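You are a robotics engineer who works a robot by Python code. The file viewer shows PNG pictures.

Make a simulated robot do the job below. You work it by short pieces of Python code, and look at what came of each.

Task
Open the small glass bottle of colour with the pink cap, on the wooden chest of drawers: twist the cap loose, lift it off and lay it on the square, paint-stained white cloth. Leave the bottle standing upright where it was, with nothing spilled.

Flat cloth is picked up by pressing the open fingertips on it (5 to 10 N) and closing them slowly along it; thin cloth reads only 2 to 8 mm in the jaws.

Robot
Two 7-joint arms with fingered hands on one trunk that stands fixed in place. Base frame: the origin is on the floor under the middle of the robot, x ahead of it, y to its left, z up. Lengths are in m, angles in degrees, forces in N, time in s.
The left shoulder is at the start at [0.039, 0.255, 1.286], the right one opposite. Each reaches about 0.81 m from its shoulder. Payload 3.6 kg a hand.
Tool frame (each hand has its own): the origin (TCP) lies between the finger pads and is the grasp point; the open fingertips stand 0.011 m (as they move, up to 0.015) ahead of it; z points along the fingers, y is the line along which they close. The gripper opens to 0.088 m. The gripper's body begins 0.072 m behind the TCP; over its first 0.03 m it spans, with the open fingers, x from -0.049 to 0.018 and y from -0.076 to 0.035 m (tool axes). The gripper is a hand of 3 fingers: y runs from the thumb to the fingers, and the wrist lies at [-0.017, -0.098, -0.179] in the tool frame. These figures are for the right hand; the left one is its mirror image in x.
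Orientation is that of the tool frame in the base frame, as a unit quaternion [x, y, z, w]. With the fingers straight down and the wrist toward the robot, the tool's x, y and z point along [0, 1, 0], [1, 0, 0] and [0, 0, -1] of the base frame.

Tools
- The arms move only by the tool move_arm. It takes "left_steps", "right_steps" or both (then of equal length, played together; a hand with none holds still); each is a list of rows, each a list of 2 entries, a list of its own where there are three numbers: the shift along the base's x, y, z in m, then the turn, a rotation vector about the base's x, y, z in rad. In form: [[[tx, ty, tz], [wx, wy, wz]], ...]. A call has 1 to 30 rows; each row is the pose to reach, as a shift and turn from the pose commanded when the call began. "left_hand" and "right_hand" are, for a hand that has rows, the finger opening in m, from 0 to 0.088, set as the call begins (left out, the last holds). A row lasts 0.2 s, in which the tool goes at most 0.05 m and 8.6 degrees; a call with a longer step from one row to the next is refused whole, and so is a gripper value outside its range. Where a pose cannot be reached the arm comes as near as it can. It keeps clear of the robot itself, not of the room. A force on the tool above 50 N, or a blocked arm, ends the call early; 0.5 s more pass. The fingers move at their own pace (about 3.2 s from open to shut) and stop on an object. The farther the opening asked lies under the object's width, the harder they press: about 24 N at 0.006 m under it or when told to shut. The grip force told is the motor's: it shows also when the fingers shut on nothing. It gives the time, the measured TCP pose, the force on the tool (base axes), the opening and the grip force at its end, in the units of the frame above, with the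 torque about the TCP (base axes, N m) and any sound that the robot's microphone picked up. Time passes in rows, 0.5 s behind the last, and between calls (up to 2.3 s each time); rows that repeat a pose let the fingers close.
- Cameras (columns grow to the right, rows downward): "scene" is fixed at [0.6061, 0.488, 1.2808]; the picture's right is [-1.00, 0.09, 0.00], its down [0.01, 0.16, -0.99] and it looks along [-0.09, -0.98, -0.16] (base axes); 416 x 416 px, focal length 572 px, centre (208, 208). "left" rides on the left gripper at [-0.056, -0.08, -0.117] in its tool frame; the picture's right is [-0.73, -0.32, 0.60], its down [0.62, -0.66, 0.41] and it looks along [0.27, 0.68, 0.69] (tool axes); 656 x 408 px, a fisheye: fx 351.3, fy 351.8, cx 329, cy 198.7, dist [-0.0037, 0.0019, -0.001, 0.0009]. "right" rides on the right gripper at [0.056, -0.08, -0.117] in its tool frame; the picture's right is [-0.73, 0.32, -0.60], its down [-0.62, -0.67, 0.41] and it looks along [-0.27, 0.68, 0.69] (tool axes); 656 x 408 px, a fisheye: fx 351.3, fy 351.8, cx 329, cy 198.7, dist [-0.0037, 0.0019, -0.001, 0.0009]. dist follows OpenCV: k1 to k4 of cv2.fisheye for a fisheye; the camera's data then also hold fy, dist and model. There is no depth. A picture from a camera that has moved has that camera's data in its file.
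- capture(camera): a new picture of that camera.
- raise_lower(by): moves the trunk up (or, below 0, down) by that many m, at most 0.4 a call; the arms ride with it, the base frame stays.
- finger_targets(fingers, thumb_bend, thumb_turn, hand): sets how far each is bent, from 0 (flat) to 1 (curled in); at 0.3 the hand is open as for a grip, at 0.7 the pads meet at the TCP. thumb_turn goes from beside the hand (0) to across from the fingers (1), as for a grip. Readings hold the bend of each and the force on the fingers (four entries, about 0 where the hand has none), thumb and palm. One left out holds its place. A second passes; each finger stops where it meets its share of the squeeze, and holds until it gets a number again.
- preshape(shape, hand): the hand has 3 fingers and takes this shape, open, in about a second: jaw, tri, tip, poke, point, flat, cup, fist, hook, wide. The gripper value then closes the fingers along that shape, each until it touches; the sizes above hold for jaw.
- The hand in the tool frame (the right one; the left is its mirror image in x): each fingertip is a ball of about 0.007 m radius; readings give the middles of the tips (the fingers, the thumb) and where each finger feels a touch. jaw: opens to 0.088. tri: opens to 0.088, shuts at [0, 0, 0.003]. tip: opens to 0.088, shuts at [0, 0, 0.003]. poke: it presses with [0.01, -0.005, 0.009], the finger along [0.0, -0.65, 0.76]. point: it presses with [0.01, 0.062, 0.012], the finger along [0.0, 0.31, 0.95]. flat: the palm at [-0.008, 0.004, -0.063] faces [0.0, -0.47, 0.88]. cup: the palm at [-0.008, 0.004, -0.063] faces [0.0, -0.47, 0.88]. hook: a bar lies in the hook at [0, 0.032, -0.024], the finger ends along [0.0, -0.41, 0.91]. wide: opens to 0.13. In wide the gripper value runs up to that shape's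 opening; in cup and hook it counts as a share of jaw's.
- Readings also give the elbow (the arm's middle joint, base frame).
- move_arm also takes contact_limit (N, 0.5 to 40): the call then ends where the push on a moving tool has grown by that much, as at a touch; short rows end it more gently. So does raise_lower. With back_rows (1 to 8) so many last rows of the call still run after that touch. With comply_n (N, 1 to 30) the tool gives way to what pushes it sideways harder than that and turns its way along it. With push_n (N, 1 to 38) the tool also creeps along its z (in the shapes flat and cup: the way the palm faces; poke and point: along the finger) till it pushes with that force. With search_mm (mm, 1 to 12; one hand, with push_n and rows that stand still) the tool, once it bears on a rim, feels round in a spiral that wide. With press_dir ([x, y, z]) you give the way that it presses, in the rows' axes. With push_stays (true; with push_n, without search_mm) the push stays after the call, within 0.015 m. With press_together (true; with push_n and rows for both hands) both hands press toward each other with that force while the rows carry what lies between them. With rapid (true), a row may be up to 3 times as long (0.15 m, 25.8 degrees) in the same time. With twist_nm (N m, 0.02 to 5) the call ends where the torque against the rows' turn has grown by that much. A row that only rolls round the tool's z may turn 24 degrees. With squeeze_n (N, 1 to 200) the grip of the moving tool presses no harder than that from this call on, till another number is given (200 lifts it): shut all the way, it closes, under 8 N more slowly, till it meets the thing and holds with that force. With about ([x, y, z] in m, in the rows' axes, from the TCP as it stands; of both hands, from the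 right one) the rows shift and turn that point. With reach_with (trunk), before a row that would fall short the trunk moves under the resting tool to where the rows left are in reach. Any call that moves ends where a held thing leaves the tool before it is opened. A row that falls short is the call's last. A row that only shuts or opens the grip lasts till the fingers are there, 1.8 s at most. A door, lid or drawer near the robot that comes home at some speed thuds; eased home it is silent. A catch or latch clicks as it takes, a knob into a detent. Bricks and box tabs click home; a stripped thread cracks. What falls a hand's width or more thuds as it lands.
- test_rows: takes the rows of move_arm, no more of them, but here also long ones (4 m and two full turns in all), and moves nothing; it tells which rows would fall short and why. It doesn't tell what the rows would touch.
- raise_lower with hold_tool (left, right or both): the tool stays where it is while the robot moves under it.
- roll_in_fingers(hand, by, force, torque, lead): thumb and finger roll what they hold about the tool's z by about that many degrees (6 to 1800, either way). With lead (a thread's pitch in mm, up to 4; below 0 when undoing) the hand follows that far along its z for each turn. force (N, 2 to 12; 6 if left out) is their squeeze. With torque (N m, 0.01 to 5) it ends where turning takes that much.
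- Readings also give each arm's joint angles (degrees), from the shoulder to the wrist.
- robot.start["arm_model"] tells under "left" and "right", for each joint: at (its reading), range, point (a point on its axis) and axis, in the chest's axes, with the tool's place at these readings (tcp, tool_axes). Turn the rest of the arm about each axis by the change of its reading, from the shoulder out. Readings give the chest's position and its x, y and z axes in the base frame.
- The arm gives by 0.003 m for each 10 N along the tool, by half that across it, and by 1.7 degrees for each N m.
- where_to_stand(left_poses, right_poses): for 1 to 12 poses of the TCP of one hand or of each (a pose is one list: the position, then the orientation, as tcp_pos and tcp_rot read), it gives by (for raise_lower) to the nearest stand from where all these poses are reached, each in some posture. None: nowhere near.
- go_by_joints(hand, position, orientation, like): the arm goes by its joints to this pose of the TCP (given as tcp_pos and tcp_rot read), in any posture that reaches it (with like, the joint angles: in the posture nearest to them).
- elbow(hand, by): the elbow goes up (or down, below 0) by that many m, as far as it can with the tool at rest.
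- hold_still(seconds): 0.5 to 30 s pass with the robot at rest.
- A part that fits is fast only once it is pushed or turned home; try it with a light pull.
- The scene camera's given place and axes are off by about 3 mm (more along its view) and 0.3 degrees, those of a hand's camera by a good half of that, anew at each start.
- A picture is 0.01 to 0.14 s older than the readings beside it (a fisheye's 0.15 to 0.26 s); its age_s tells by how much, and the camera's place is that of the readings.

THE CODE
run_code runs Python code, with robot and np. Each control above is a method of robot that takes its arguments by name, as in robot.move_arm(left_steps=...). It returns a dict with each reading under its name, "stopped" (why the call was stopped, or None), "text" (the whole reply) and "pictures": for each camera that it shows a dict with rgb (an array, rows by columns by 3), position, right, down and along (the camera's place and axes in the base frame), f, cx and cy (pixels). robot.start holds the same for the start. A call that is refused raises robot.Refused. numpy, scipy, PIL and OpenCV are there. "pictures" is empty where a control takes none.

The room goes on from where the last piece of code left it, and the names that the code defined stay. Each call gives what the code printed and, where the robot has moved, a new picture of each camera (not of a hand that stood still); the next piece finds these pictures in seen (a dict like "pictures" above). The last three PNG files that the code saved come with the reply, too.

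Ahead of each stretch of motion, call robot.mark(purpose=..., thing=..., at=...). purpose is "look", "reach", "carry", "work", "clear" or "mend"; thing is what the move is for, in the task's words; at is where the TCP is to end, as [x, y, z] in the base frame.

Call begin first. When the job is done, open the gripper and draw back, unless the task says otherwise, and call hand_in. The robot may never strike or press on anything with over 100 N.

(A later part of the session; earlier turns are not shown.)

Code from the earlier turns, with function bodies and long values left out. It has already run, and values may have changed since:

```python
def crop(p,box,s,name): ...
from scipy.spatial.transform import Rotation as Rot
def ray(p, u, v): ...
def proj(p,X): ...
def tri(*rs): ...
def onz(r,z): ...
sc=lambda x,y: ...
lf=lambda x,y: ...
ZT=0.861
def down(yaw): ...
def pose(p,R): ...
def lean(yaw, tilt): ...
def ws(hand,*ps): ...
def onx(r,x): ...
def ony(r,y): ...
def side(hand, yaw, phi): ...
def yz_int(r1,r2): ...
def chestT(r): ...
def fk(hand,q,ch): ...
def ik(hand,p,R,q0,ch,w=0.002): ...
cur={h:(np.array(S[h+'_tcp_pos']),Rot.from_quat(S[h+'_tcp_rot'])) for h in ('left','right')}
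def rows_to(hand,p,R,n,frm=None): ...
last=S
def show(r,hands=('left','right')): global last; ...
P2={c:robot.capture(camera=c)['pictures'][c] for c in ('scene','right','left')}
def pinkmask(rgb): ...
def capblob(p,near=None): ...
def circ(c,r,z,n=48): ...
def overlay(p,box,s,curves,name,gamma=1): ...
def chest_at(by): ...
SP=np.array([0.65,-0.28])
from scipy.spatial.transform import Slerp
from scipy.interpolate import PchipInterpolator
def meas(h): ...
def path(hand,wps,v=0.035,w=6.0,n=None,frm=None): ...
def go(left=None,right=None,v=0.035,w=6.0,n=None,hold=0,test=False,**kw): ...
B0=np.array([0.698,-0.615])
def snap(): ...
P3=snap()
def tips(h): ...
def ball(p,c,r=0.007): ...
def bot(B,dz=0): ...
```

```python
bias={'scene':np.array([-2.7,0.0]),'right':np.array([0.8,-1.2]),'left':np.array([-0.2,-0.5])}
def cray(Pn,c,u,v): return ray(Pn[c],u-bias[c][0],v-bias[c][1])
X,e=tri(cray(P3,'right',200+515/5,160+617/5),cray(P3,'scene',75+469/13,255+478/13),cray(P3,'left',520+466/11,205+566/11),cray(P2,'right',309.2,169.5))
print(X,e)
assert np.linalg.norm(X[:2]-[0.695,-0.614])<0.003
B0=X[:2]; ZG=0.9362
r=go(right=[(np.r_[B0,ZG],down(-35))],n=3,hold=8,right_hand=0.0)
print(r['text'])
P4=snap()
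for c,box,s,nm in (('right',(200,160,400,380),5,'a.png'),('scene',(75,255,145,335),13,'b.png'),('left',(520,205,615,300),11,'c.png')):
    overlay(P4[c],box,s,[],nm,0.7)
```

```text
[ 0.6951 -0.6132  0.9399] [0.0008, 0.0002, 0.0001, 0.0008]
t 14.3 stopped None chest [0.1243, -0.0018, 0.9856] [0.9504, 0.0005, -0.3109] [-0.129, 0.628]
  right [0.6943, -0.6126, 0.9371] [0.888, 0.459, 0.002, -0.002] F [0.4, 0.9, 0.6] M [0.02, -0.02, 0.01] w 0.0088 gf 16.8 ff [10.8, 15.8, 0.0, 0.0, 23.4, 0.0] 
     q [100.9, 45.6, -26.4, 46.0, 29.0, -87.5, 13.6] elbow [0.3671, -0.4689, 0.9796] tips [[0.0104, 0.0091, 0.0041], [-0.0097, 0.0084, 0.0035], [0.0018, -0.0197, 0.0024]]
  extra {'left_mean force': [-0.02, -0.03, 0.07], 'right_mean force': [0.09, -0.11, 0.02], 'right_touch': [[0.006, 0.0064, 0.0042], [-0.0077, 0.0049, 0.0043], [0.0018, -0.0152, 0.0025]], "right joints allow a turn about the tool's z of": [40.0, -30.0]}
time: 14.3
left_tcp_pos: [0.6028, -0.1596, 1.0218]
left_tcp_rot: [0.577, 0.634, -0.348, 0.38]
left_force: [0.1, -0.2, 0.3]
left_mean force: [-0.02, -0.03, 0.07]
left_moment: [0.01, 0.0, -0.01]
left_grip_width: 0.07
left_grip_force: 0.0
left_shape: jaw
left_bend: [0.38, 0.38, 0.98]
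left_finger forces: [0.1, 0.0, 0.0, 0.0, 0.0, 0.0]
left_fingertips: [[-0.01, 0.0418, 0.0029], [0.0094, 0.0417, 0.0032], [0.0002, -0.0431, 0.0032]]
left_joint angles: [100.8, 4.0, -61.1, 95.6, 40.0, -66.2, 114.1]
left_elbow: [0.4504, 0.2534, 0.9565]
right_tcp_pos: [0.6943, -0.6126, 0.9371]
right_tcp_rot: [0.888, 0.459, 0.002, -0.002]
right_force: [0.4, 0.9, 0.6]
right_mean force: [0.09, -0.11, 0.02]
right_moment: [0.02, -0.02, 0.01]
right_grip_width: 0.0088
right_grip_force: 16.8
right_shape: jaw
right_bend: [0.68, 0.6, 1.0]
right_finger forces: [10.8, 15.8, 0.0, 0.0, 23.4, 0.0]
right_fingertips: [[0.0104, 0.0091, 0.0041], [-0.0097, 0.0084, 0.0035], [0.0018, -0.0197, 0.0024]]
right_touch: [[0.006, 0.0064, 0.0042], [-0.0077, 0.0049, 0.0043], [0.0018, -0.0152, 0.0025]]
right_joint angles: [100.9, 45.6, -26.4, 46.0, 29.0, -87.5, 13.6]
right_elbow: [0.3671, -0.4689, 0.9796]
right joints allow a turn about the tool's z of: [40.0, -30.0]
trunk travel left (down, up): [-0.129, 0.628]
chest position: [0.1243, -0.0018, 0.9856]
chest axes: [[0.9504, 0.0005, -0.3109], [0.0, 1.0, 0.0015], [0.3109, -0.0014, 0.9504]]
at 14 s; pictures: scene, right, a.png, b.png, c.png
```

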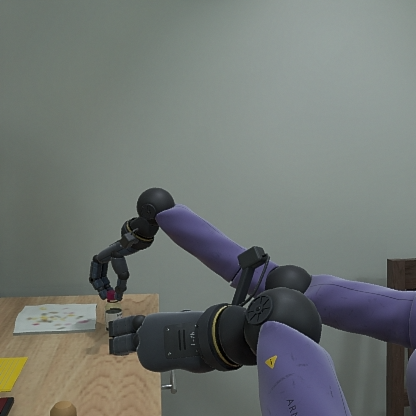

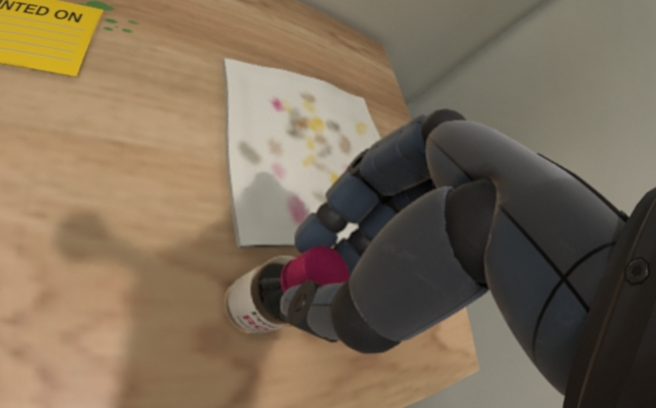

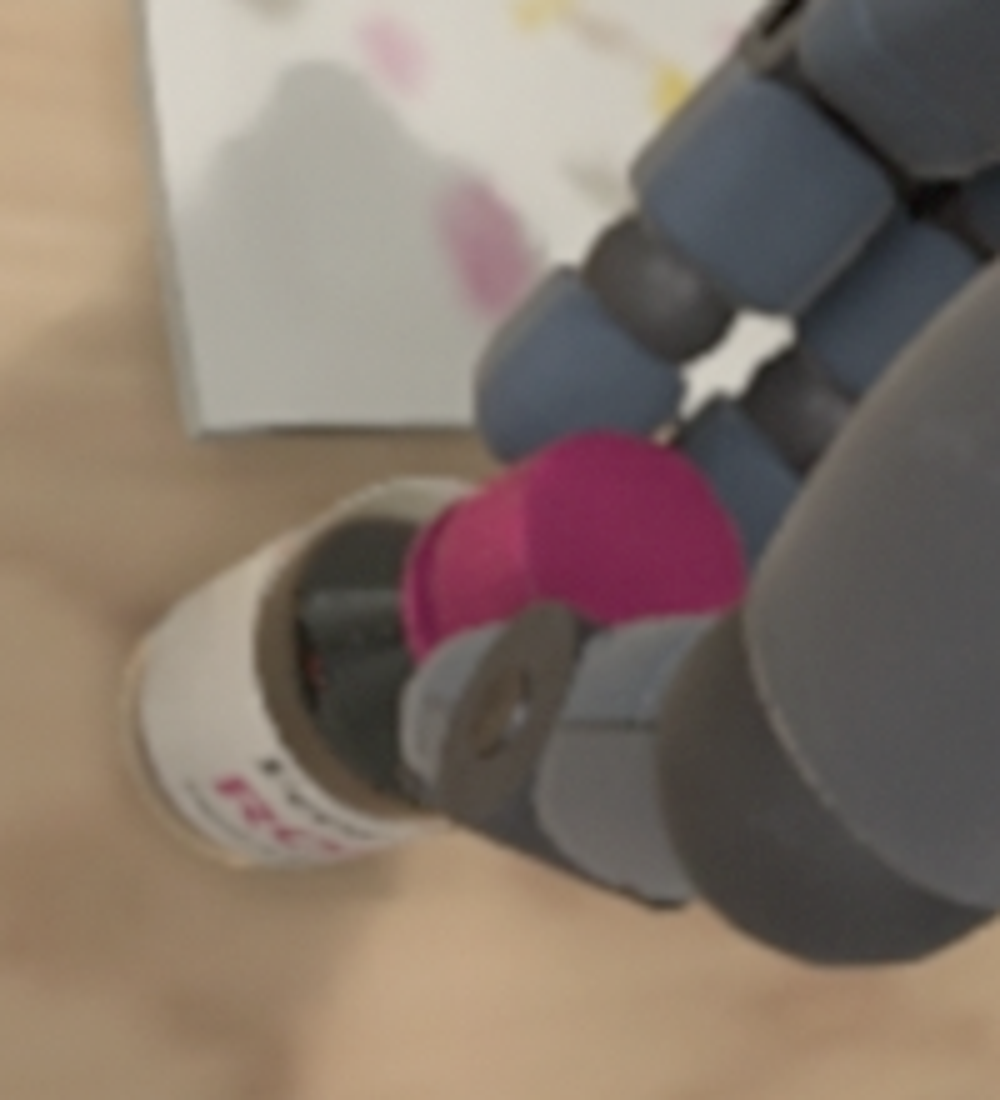

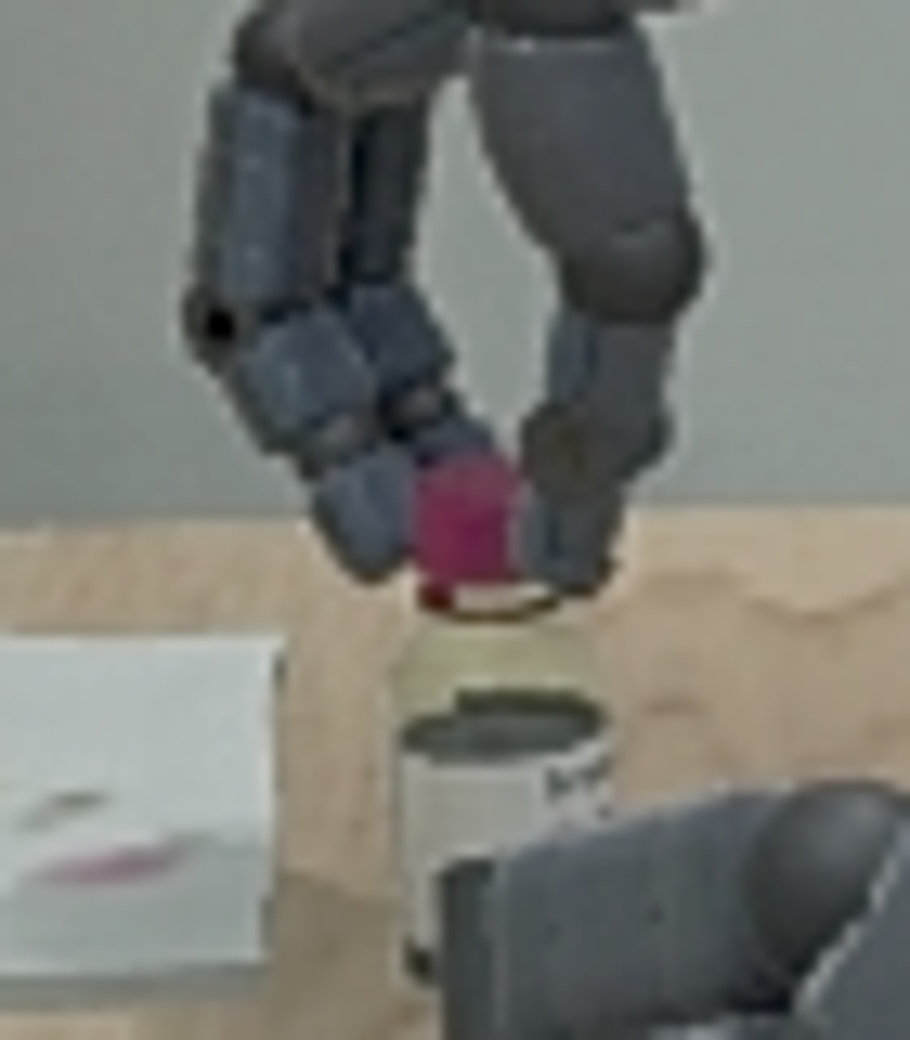

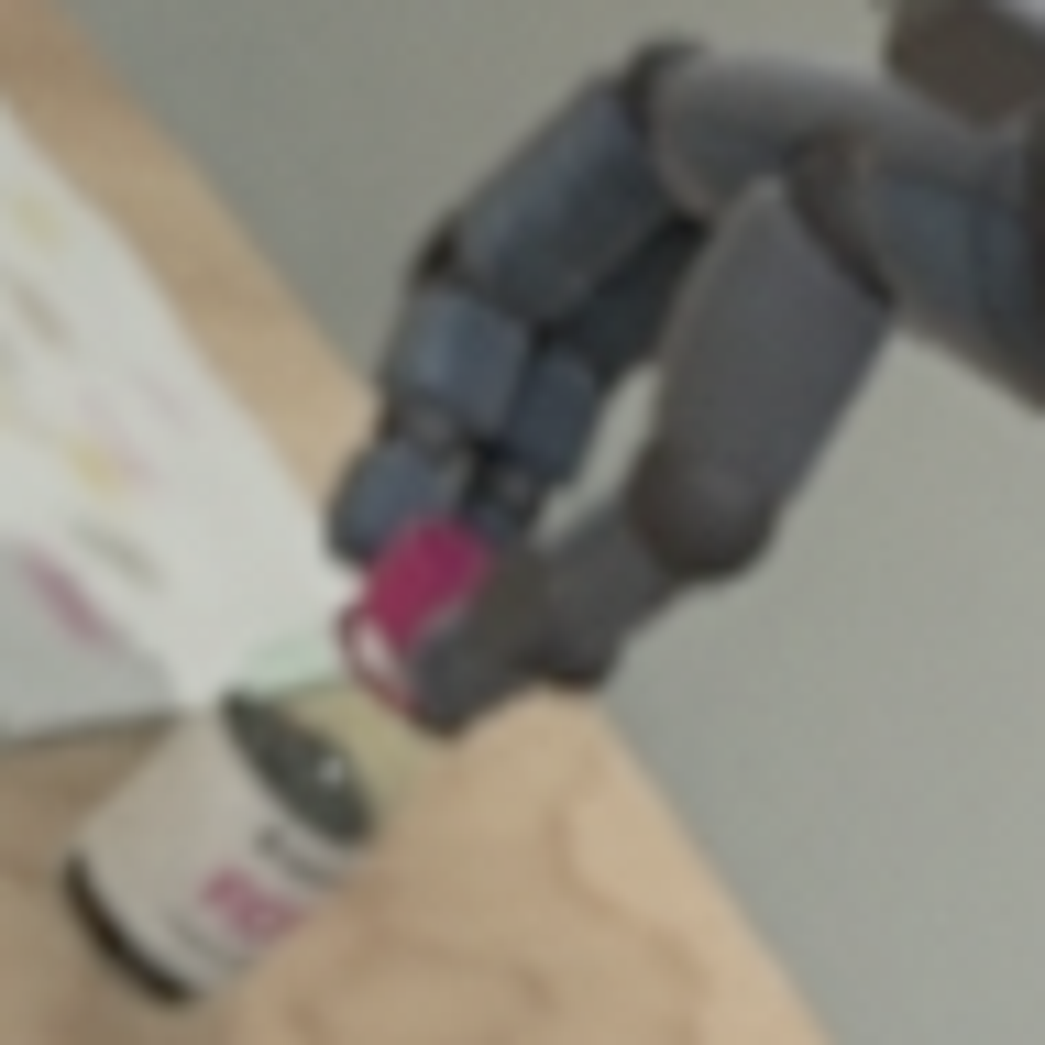

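```python
SP=np.array([0.648,-0.292]); CO=np.array([0.0002,-0.0036,0])
def rcap(yaw,z,B=None):
    R=down(yaw); return (np.r_[SP if B is None else B,z]-R.apply(CO),R)
RL=side('left',-82,27)
LH=np.r_[SP,0.888]-RL.apply([0,-0.002,0.003])
ap=RL.apply([0,0,1]);ap[2]=0;ap/=np.linalg.norm(ap)
Lp=LH-0.04*ap+[0,0,0.012]
print(LH,Lp)
go(left=[(Lp,RL),(LH,RL)],test=True)
carry=[(np.r_[B0+[-0.003,0.008],0.962],down(-35)),([0.672,-0.46,0.975],down(-47)),(rcap(-60,0.964)[0]+[0,-0.012,0],down(-59)),rcap(-60,0.943)]
go(left=[(Lp,RL)],right=carry,test=True)
Lr=path('left',[(Lp,RL),(LH,RL)],n=12); Rr=path('right',carry+[rcap(-60,ZG)],n=12)
for yaw in range(-50,111,10):
    p,R=rcap(yaw,ZG); Rr.append([(p-cur['right'][0]).tolist(),(R*cur['right'][1].inv()).as_rotvec().tolist()]); Lr.append(Lr[-1])
print(len(Rr),robot.test_rows(left_steps=Lr,right_steps=Rr)['text'])
```

```text
[ 0.6496 -0.2891  0.8894] [ 0.644  -0.2495  0.9014]
TEST 6 every row is in reach
left fingertips at the last pose, as now bent (base frame): [[0.692, -0.29, 0.896], [0.691, -0.281, 0.878], [0.607, -0.297, 0.887]]
TEST 11 every row is in reach
left fingertips at the last pose, as now bent (base frame): [[0.687, -0.251, 0.908], [0.686, -0.242, 0.89], [0.602, -0.258, 0.899]]
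right fingertips at the last pose, as now bent (base frame): [[0.662, -0.298, 0.94], [0.644, -0.307, 0.94], [0.64, -0.276, 0.941]]
29 every row is in reach
left fingertips at the last pose, as now bent (base frame): [[0.692, -0.29, 0.896], [0.691, -0.281, 0.878], [0.607, -0.297, 0.887]]
right fingertips at the last pose, as now bent (base frame): [[0.633, -0.283, 0.933], [0.652, -0.276, 0.933], [0.651, -0.307, 0.934]]
at 14 s; pictures: scene
```

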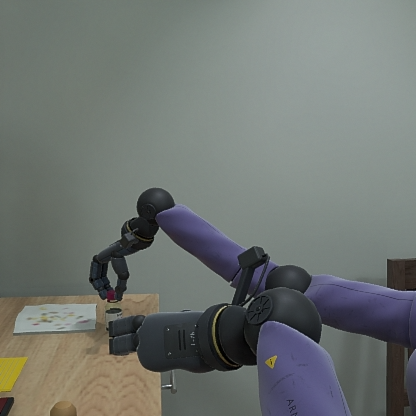

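```python
robot.mark(purpose='carry',thing='small glass bottle, to where the left hand can hold it',at=rcap(-60,ZG)[0].tolist())
r=go(left=[(Lp,RL)],right=carry,n=16,hold=2,left_hand=0.06)
P5=snap()
def botR(): 
    p,R=meas('right'); c=p+R.apply(CO); return bot(c,c[2]-0.9371+0.001)
overlay(P5['right'],(200,160,400,380),5,botR(),'a.png',0.7)
overlay(P5['left'],(280,130,560,408),4,botR()+[ball(P5['left'],t) for t in np.r_[tips('left'),tips('right')]],'b.png',0.7)
overlay(P5['scene'],(60,296,220,416),6,botR(),'c.png',0.7)
```

```text
t 18.0 stopped None chest [0.1226, -0.0019, 0.9873] [0.9507, 0.0004, -0.31] [-0.129, 0.628]
  left [0.6442, -0.2491, 0.9006] [0.562, 0.64, -0.344, 0.395] F [0.3, 0.3, 0.9] M [0.01, 0.01, 0.01] w 0.0606 gf 0.1 ff [0.0, 0.1, 0.1, 0.1, 0.0, 0.0] 
     q [102.9, -7.9, -86.2, 72.4, 28.1, -44.0, 135.0] elbow [0.4418, 0.1863, 0.9576] tips [[-0.0102, 0.0363, 0.0042], [0.0097, 0.0365, 0.0047], [0.0001, -0.0373, 0.0027]]
  right [0.6475, -0.2955, 0.943] [0.966, 0.257, 0.001, 0.002] F [-0.7, 0.1, -0.7] M [-0.01, -0.01, 0.0] w 0.0087 gf 24.3 ff [8.6, 18.3, 0.0, 0.0, 24.6, 0.0] 
     q [127.1, 38.2, -91.9, 90.0, 68.2, -111.5, 102.5] elbow [0.3856, -0.4205, 1.0691] tips [[0.0104, 0.0091, 0.0041], [-0.0097, 0.0084, 0.0035], [0.0019, -0.0195, 0.0033]]
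  extra {'left_mean force': [0.14, 0.43, -0.19], 'right_mean force': [0.06, 0.1, -1.28], 'right_touch': [[0.0074, 0.006, 0.004], [-0.0083, 0.006, 0.0038], [0.0011, -0.015, 0.0016]], "left joints allow a turn about the tool's z of": [100.0, -60.0], "right joints allow a turn about the tool's z of": [70.0, -170.0]}
at 18 s; pictures: scene, right, left, a.png, b.png, c.png
```

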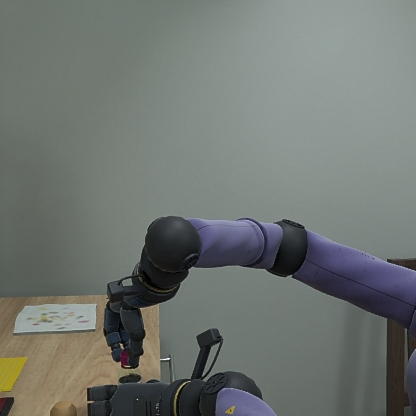

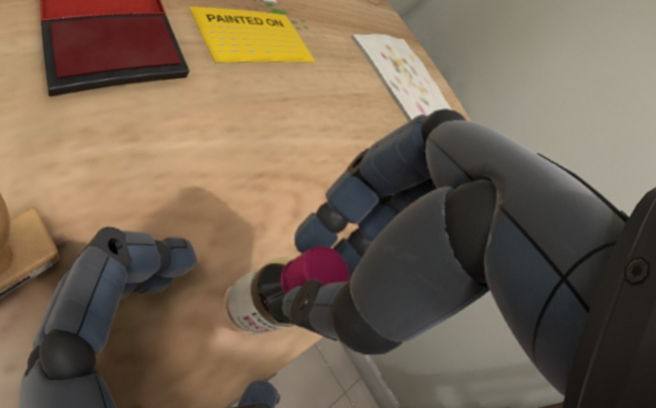

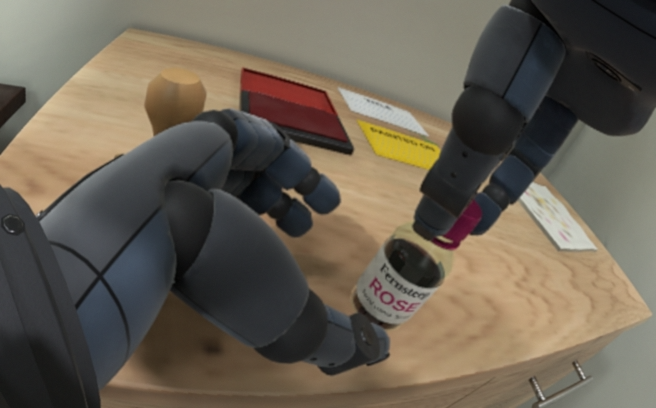

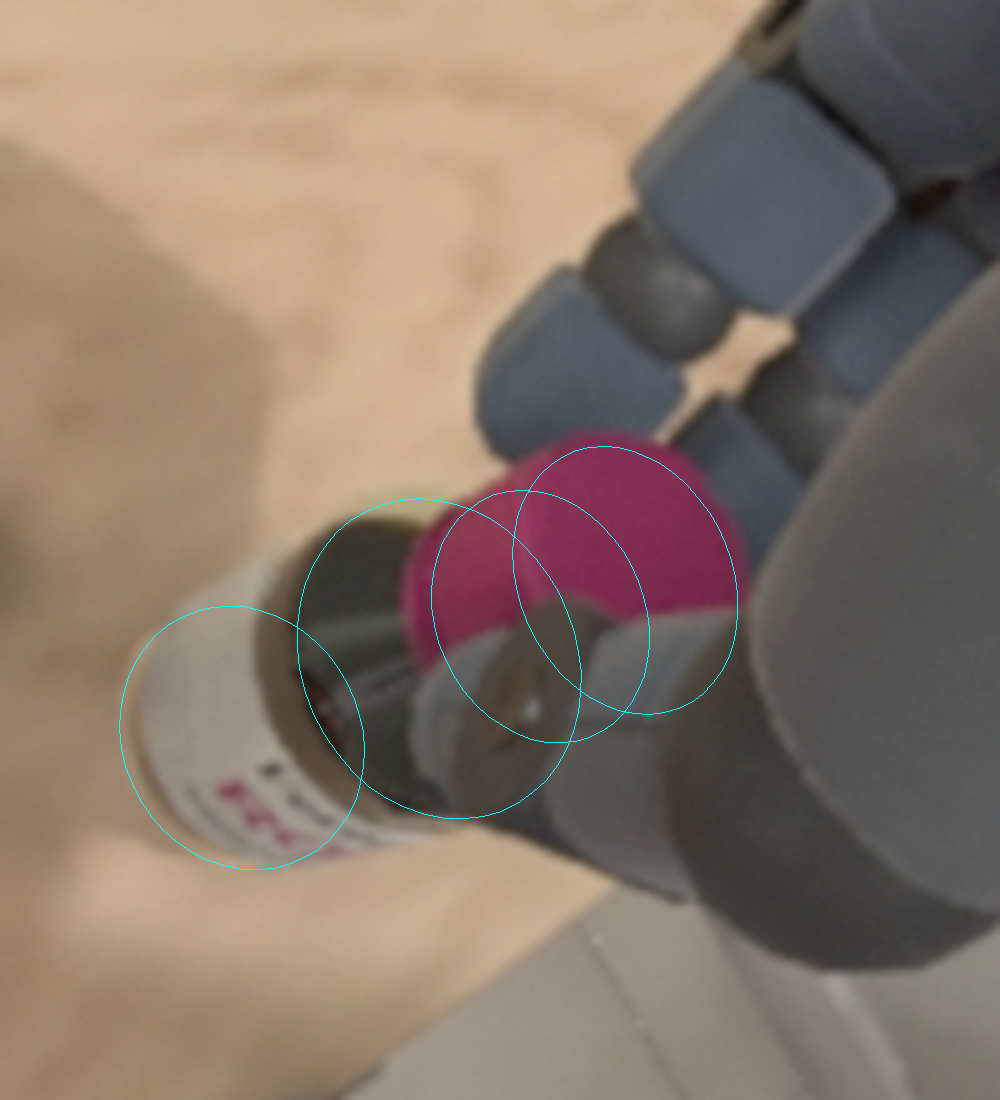

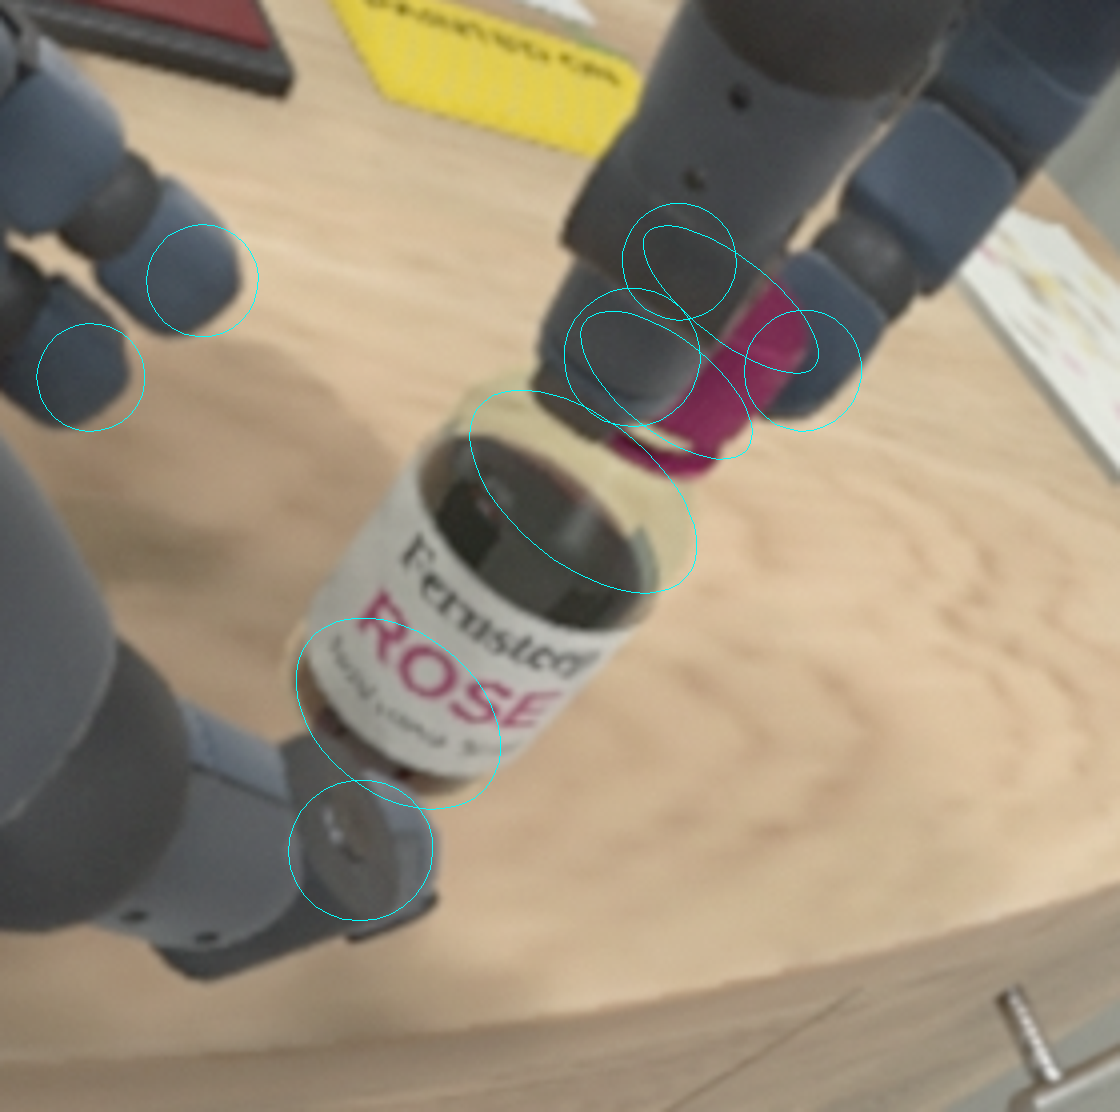

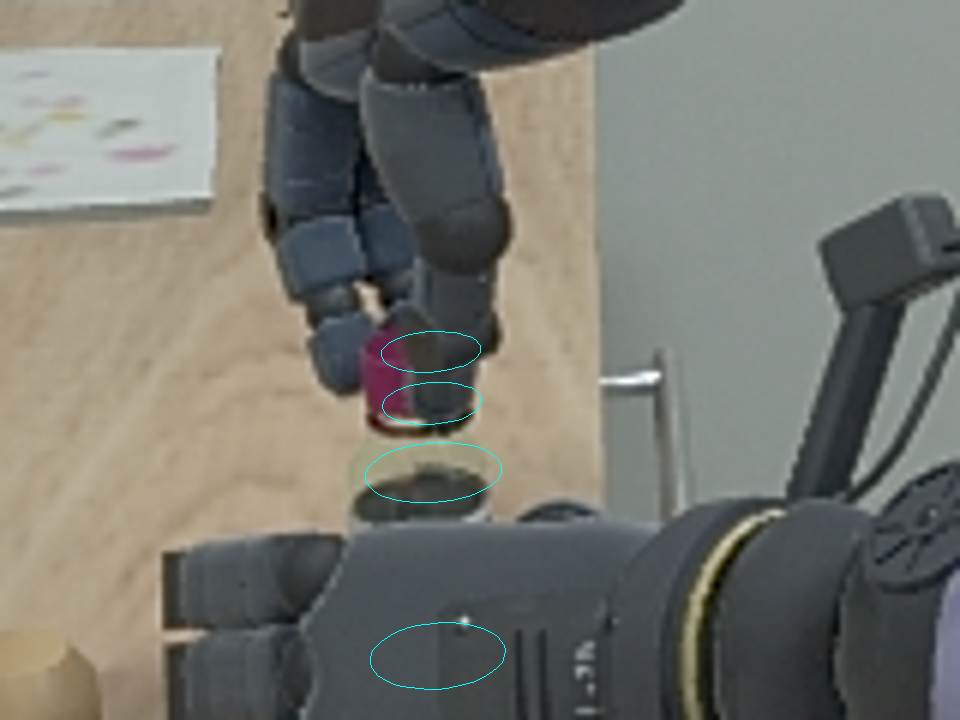

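```python
r=go(right=[rcap(-60,0.9345)],n=4,contact_limit=2.5)
print(cur['right'][0])
robot.mark(purpose='reach',thing='body of the small glass bottle',at=LH.tolist())
r=go(left=[(LH-0.012*ap+[0,0,0.001],RL),(LH,RL)],n=5,left_hand=0.052,contact_limit=6)
P6=snap()
overlay(P6['left'],(230,130,510,408),4,botR()+[ball(P6['left'],t) for t in np.r_[tips('left'),tips('right')]],'b.png',0.7)
overlay(P6['right'],(80,180,380,408),4,botR()+[ball(P6['right'],t) for t in np.r_[tips('left')]],'a.png',0.7)
```

```text
t 19.7 stopped stopped in row 4 (right hand): the force on the tool changed by as much as was asked; the commanded pose now lies on the row's line, as far along as the tool got chest [0.1234, -0.0002, 0.9865] [0.9504, 0.0003, -0.3109] [-0.129, 0.629]
  right [0.6482, -0.2942, 0.9347] [0.966, 0.259, 0.001, 0.001] F [-0.5, -0.1, 0.5] M [0.0, 0.01, -0.02] w 0.0086 gf 24.2 ff [6.5, 20.3, 0.0, 0.0, 24.7, 0.0] 
     q [131.0, 38.1, -98.6, 90.5, 71.9, -107.6, 104.5] elbow [0.3814, -0.4257, 1.0809] tips [[0.0104, 0.0091, 0.0041], [-0.0097, 0.0084, 0.0035], [-0.0003, -0.0202, 0.0034]]
  extra {'right_touch': [[0.0066, 0.0047, 0.0044], [-0.0081, 0.0058, 0.0037], [0.0003, -0.0145, 0.0023]], "right joints allow a turn about the tool's z of": [70.0, -170.0], 'stopped in row 4 (right hand)': "the force on the tool changed by as much as was asked; the commanded pose now lies on the row's line, as far along as the tool got"}
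[ 0.6482 -0.2942  0.9347]
t 21.9 stopped None chest [0.1234, -0.0004, 0.9865] [0.9504, 0.0004, -0.3109] [-0.129, 0.629]
  left [0.6497, -0.2893, 0.888] [0.562, 0.64, -0.344, 0.394] F [-0.9, 0.9, 0.6] M [-0.01, 0.02, -0.02] w 0.0529 gf 0.0 ff [0.0, 0.0, 0.1, 0.0, 0.0, 0.2] 
     q [101.5, -16.7, -86.0, 59.3, 28.0, -39.9, 132.3] elbow [0.4273, 0.1373, 0.9503] tips [[-0.0106, 0.0329, 0.0036], [0.0105, 0.0325, 0.0029], [0.0, -0.0342, 0.0028]]
  extra {'right_touch': [[0.0069, 0.0047, 0.0034], [-0.0074, 0.0067, 0.0035], [0.0002, -0.0151, 0.0015]], "left joints allow a turn about the tool's z of": [70.0, -30.0]}
at 22 s; pictures: scene, right, left, b.png, a.png
```

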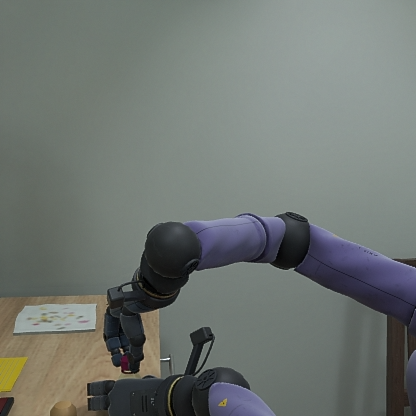

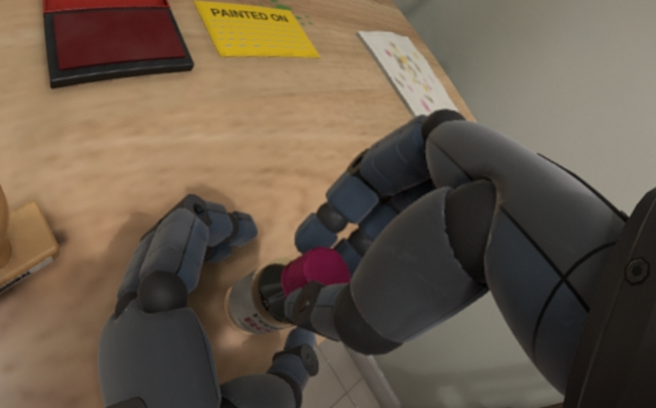

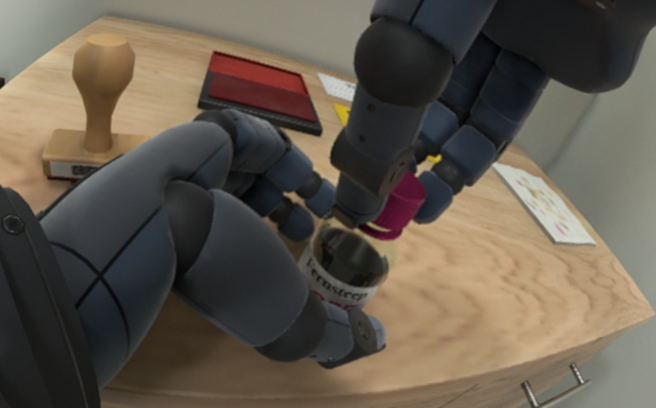

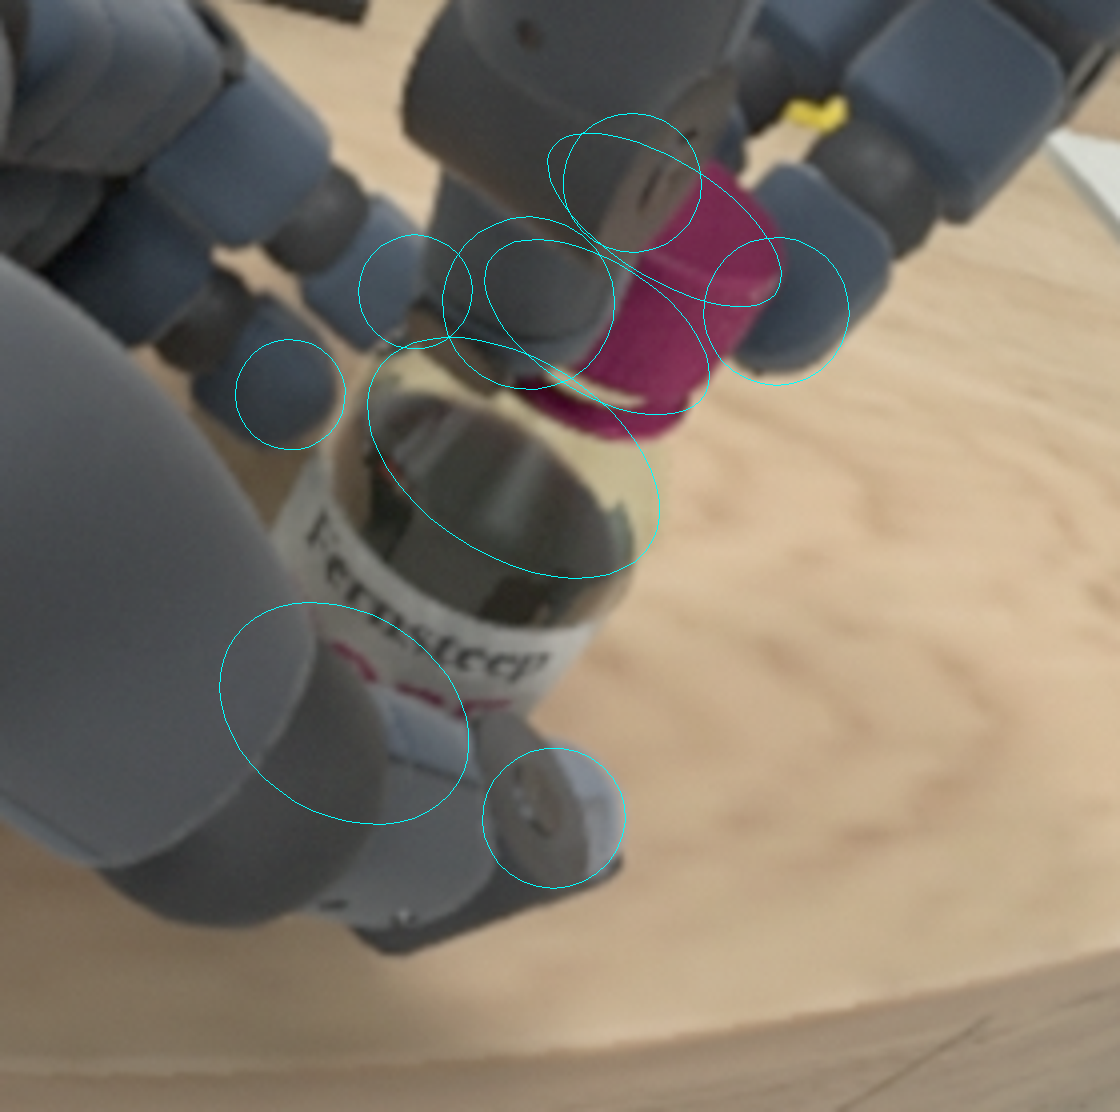

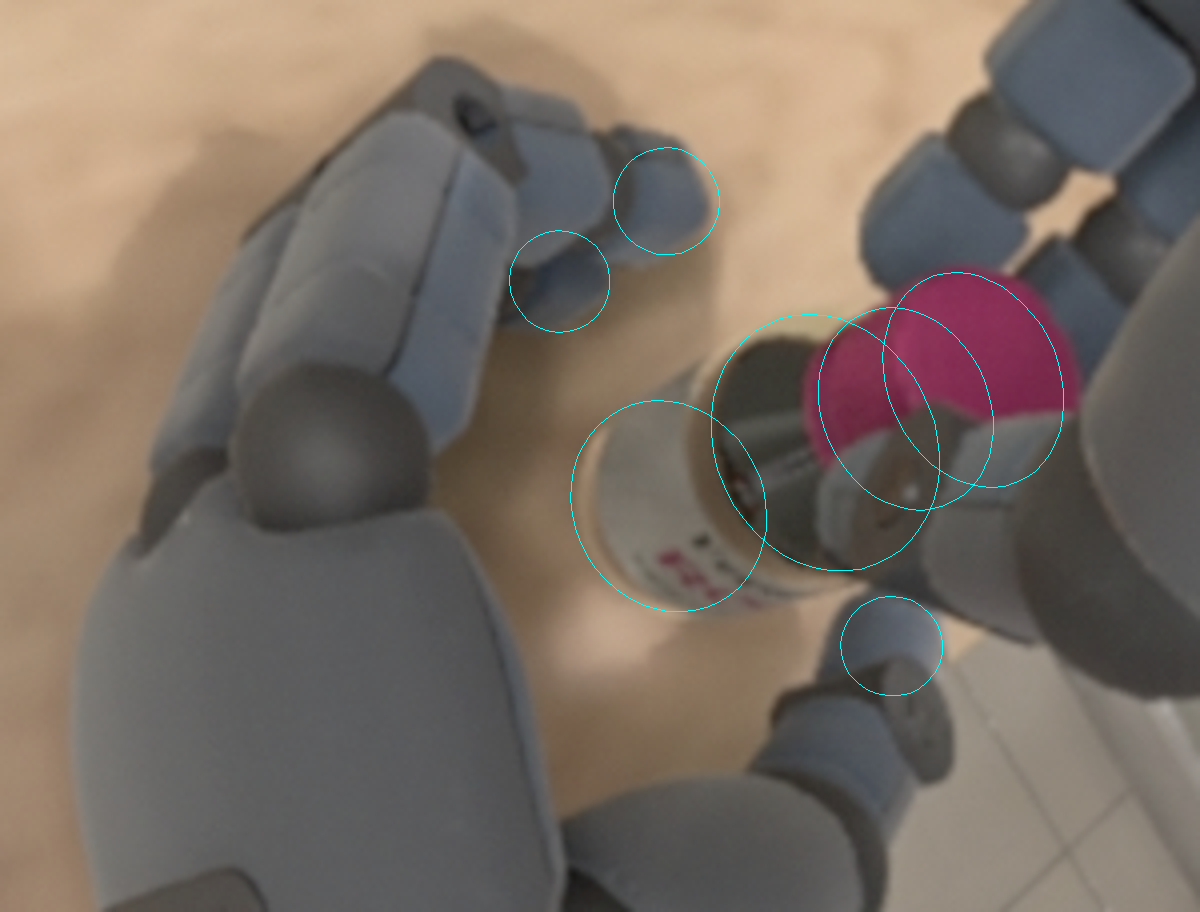

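```python
Z=[[0,0,0],[0,0,0]]
r=robot.move_arm(left_steps=[Z]*6,left_hand=0.0); show(r)
P7=snap()
overlay(P7['left'],(230,130,510,408),4,botR(),'b.png',0.7)
overlay(P7['right'],(80,180,380,408),4,botR(),'a.png',0.7)
```

```text
t 24.4 stopped None chest [0.1235, -0.0004, 0.9865] [0.9504, 0.0004, -0.311] [-0.129, 0.629]
  left [0.6503, -0.2891, 0.8884] [0.562, 0.64, -0.344, 0.395] F [-0.3, -1.8, -0.7] M [0.04, -0.03, -0.01] w 0.0212 gf 24.3 ff [8.3, 14.3, 0.1, 0.0, 22.8, 0.1] 
     q [101.5, -16.9, -86.0, 59.0, 28.1, -39.9, 132.2] elbow [0.425, 0.1377, 0.9524] tips [[-0.0103, 0.0153, 0.0028], [0.0101, 0.016, 0.0026], [0.0, -0.0257, 0.0028]]
  right [0.6482, -0.294, 0.9347] [0.966, 0.259, 0.001, 0.001] F [-1.0, 1.4, -0.7] M [0.01, 0.0, 0.0] w 0.0086 gf 23.9 ff [6.9, 19.5, 0.0, 0.0, 24.9, 0.0] 
     q [131.0, 38.1, -98.6, 90.6, 71.9, -107.6, 104.6] elbow [0.3814, -0.4257, 1.0809] tips [[0.0104, 0.0091, 0.0041], [-0.0097, 0.0084, 0.0035], [-0.0003, -0.0202, 0.0034]]
  extra {'left_mean force': [-0.1, -0.27, -0.17], 'left_touch': [[-0.0096, 0.0108, 0.0011], [0.0089, 0.0124, 0.0043], [-0.0003, -0.0216, 0.0012]], 'right_mean force': [0.04, 0.3, -0.44], 'right_touch': [[0.0071, 0.0048, 0.0041], [-0.0075, 0.0053, 0.0037], [-0.001, -0.0148, 0.0021]], "left joints allow a turn about the tool's z of": [70.0, -30.0]}
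at 24 s; pictures: scene, left, b.png, a.png
```

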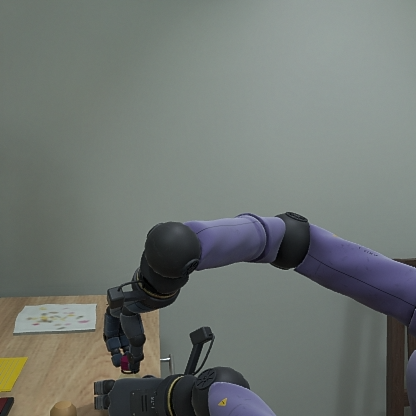

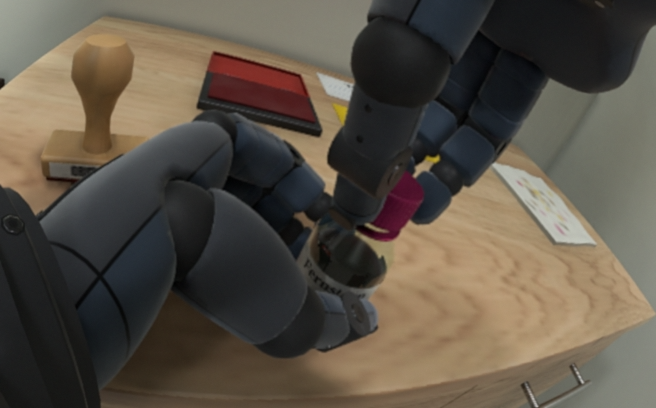

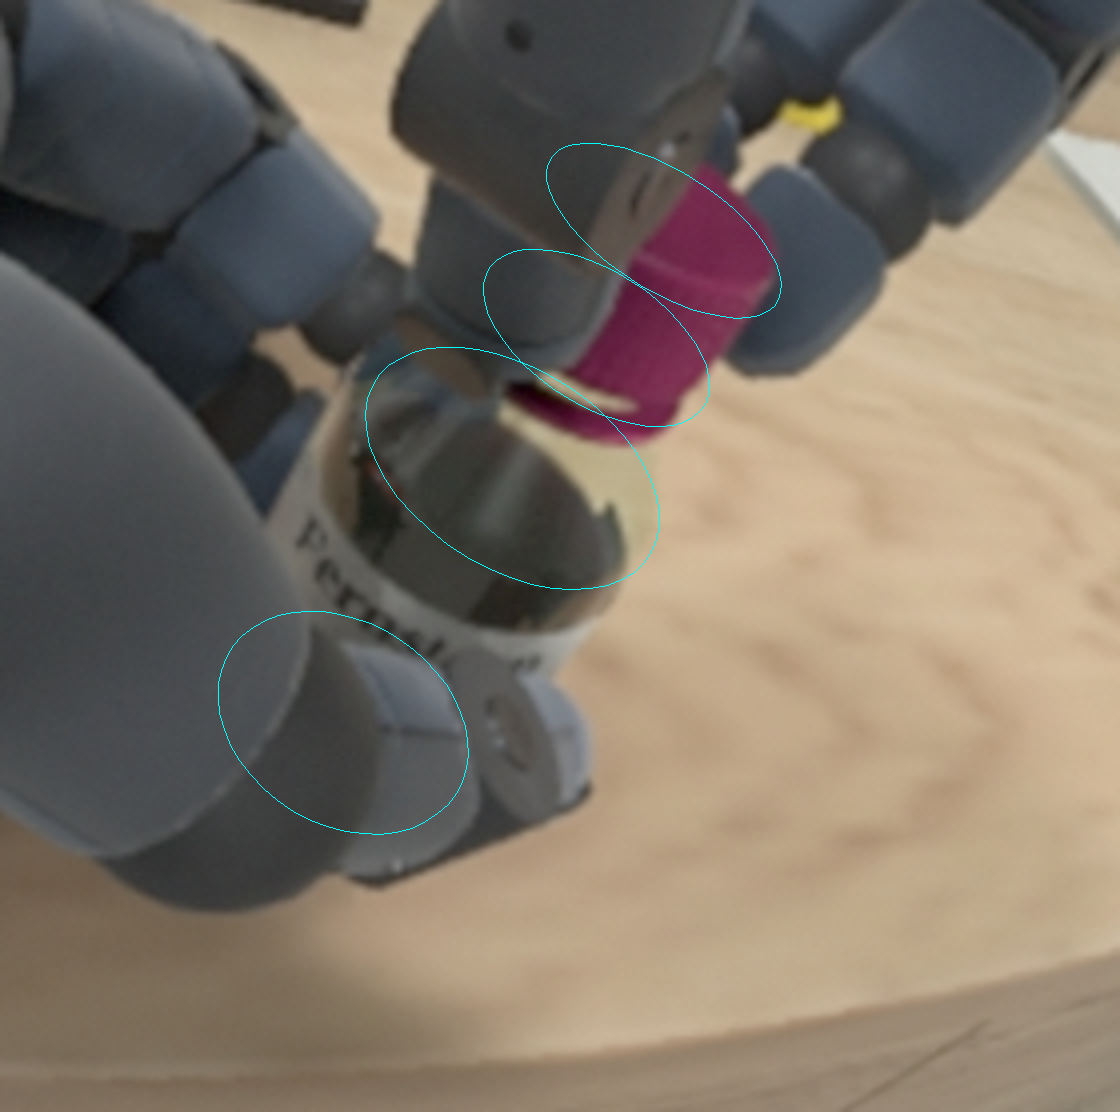

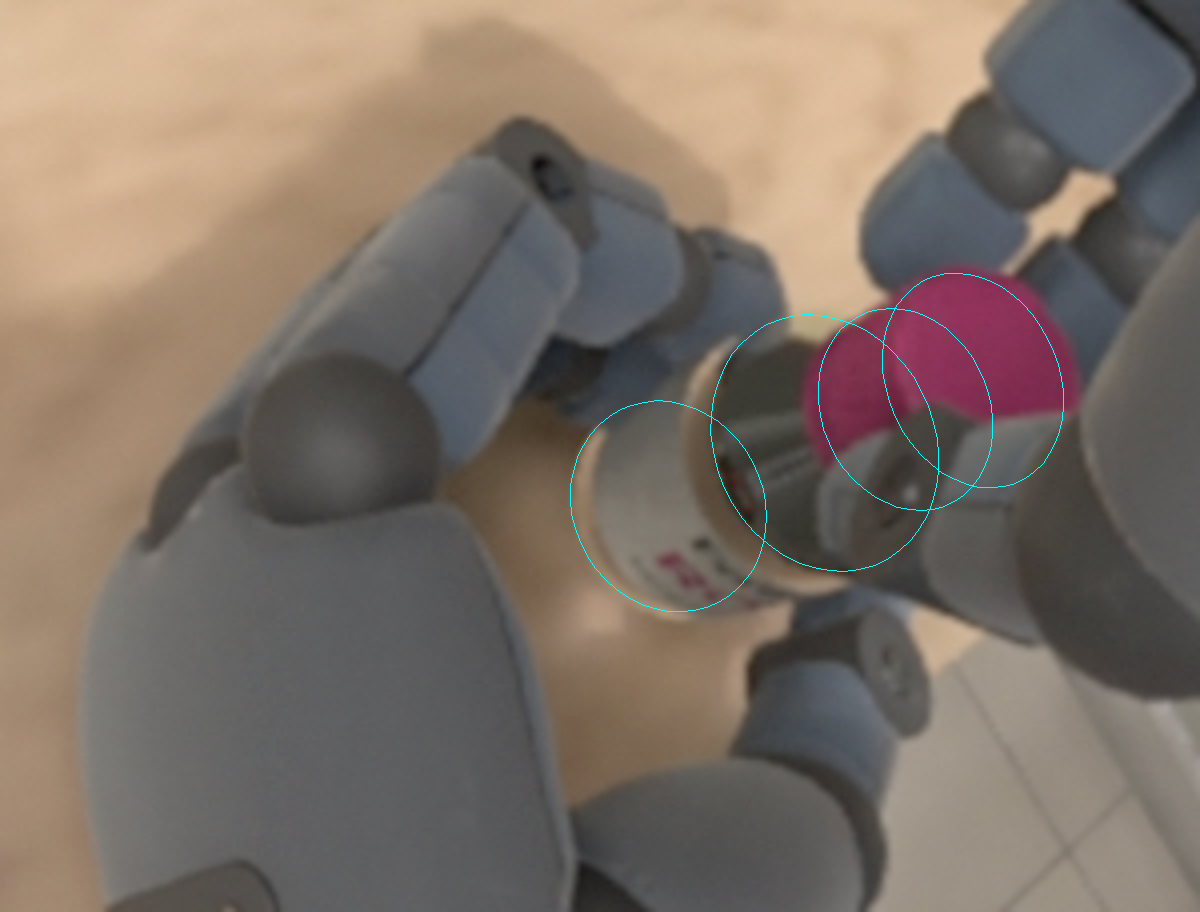

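```python
CO=np.array([-0.0004,-0.0036,0])
def twist(deg,n,pitch=0.003,hold=0,extra=0,**kw):
    p,R=meas('right'); ab=R.apply(CO); rows=[]
    for i in range(1,n+1):
        s=i/n; s=0.6*s+0.4*(3*s*s-2*s**3)
        rows.append([[0,0,(pitch*deg/360+extra)*s],[0,0,float(np.radians(deg*s))]])
    rows+= [rows[-1]]*hold
    r=robot.move_arm(right_steps=rows,about=ab.tolist(),**kw); show(r); cur['right']=meas('right')
    print('yaw',yawR(),'axis',cur['right'][0]+cur['right'][1].apply(CO))
    return r
def yawR():
    y=meas('right')[1].apply([0,1,0]); return float(np.degrees(np.arctan2(y[1],y[0])))
def look(l=(230,130,510,408),rr=(80,180,380,408),ov=False):
    Pn=snap()
    overlay(Pn['left'],l,4,botR() if ov else [],'b.png',0.7)
    overlay(Pn['right'],rr,4,botR() if ov else [],'a.png',0.7)
    return Pn
robot.mark(purpose='work',thing='pink cap',at=meas('right')[0].tolist())
r=twist(50,7,twist_nm=1.0)
P8=look()
```

```text
t 26.2 stopped None chest [0.1236, -0.0028, 0.9848] [0.9501, 0.0005, -0.312] [-0.129, 0.629]
  left [0.6504, -0.2894, 0.8883] [0.562, 0.641, -0.342, 0.396] F [-0.8, -0.7, -0.9] M [0.05, -0.06, 0.08] w 0.0195 gf 23.8 ff [8.5, 14.8, 0.0, 0.0, 23.8, 0.1] 
     q [101.7, -16.9, -85.9, 59.2, 28.0, -40.1, 132.3] elbow [0.4274, 0.1336, 0.9496] tips [[-0.0099, 0.0143, 0.0032], [0.0095, 0.0157, 0.0034], [-0.0009, -0.0268, 0.003]]
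  right [0.6493, -0.2911, 0.9369] [0.768, 0.641, 0.002, 0.001] F [0.3, 1.6, -0.6] M [-0.01, 0.06, -0.04] w 0.0083 gf 24.0 ff [10.2, 20.9, 0.0, 0.1, 26.0, 0.1] 
     q [129.2, 52.1, -93.3, 100.1, 73.3, -81.1, 58.8] elbow [0.339, -0.4846, 1.0574] tips [[0.0099, 0.0078, 0.0028], [-0.0101, 0.0076, 0.0029], [0.0004, -0.0193, 0.0031]]
  extra {'left_touch': [[-0.0095, 0.0105, 0.001], [0.0092, 0.011, 0.0029], [-0.0015, -0.0217, 0.002]], 'right_touch': [[0.0061, 0.0052, 0.0028], [-0.0076, 0.0051, 0.0033], [0.0012, -0.0165, 0.0025]], "right joints allow a turn about the tool's z of": [120.0, -120.0]}
yaw -10.301067098921981 axis [ 0.6457 -0.2908  0.9369]
at 26 s; pictures: scene, right, b.png, a.png
```

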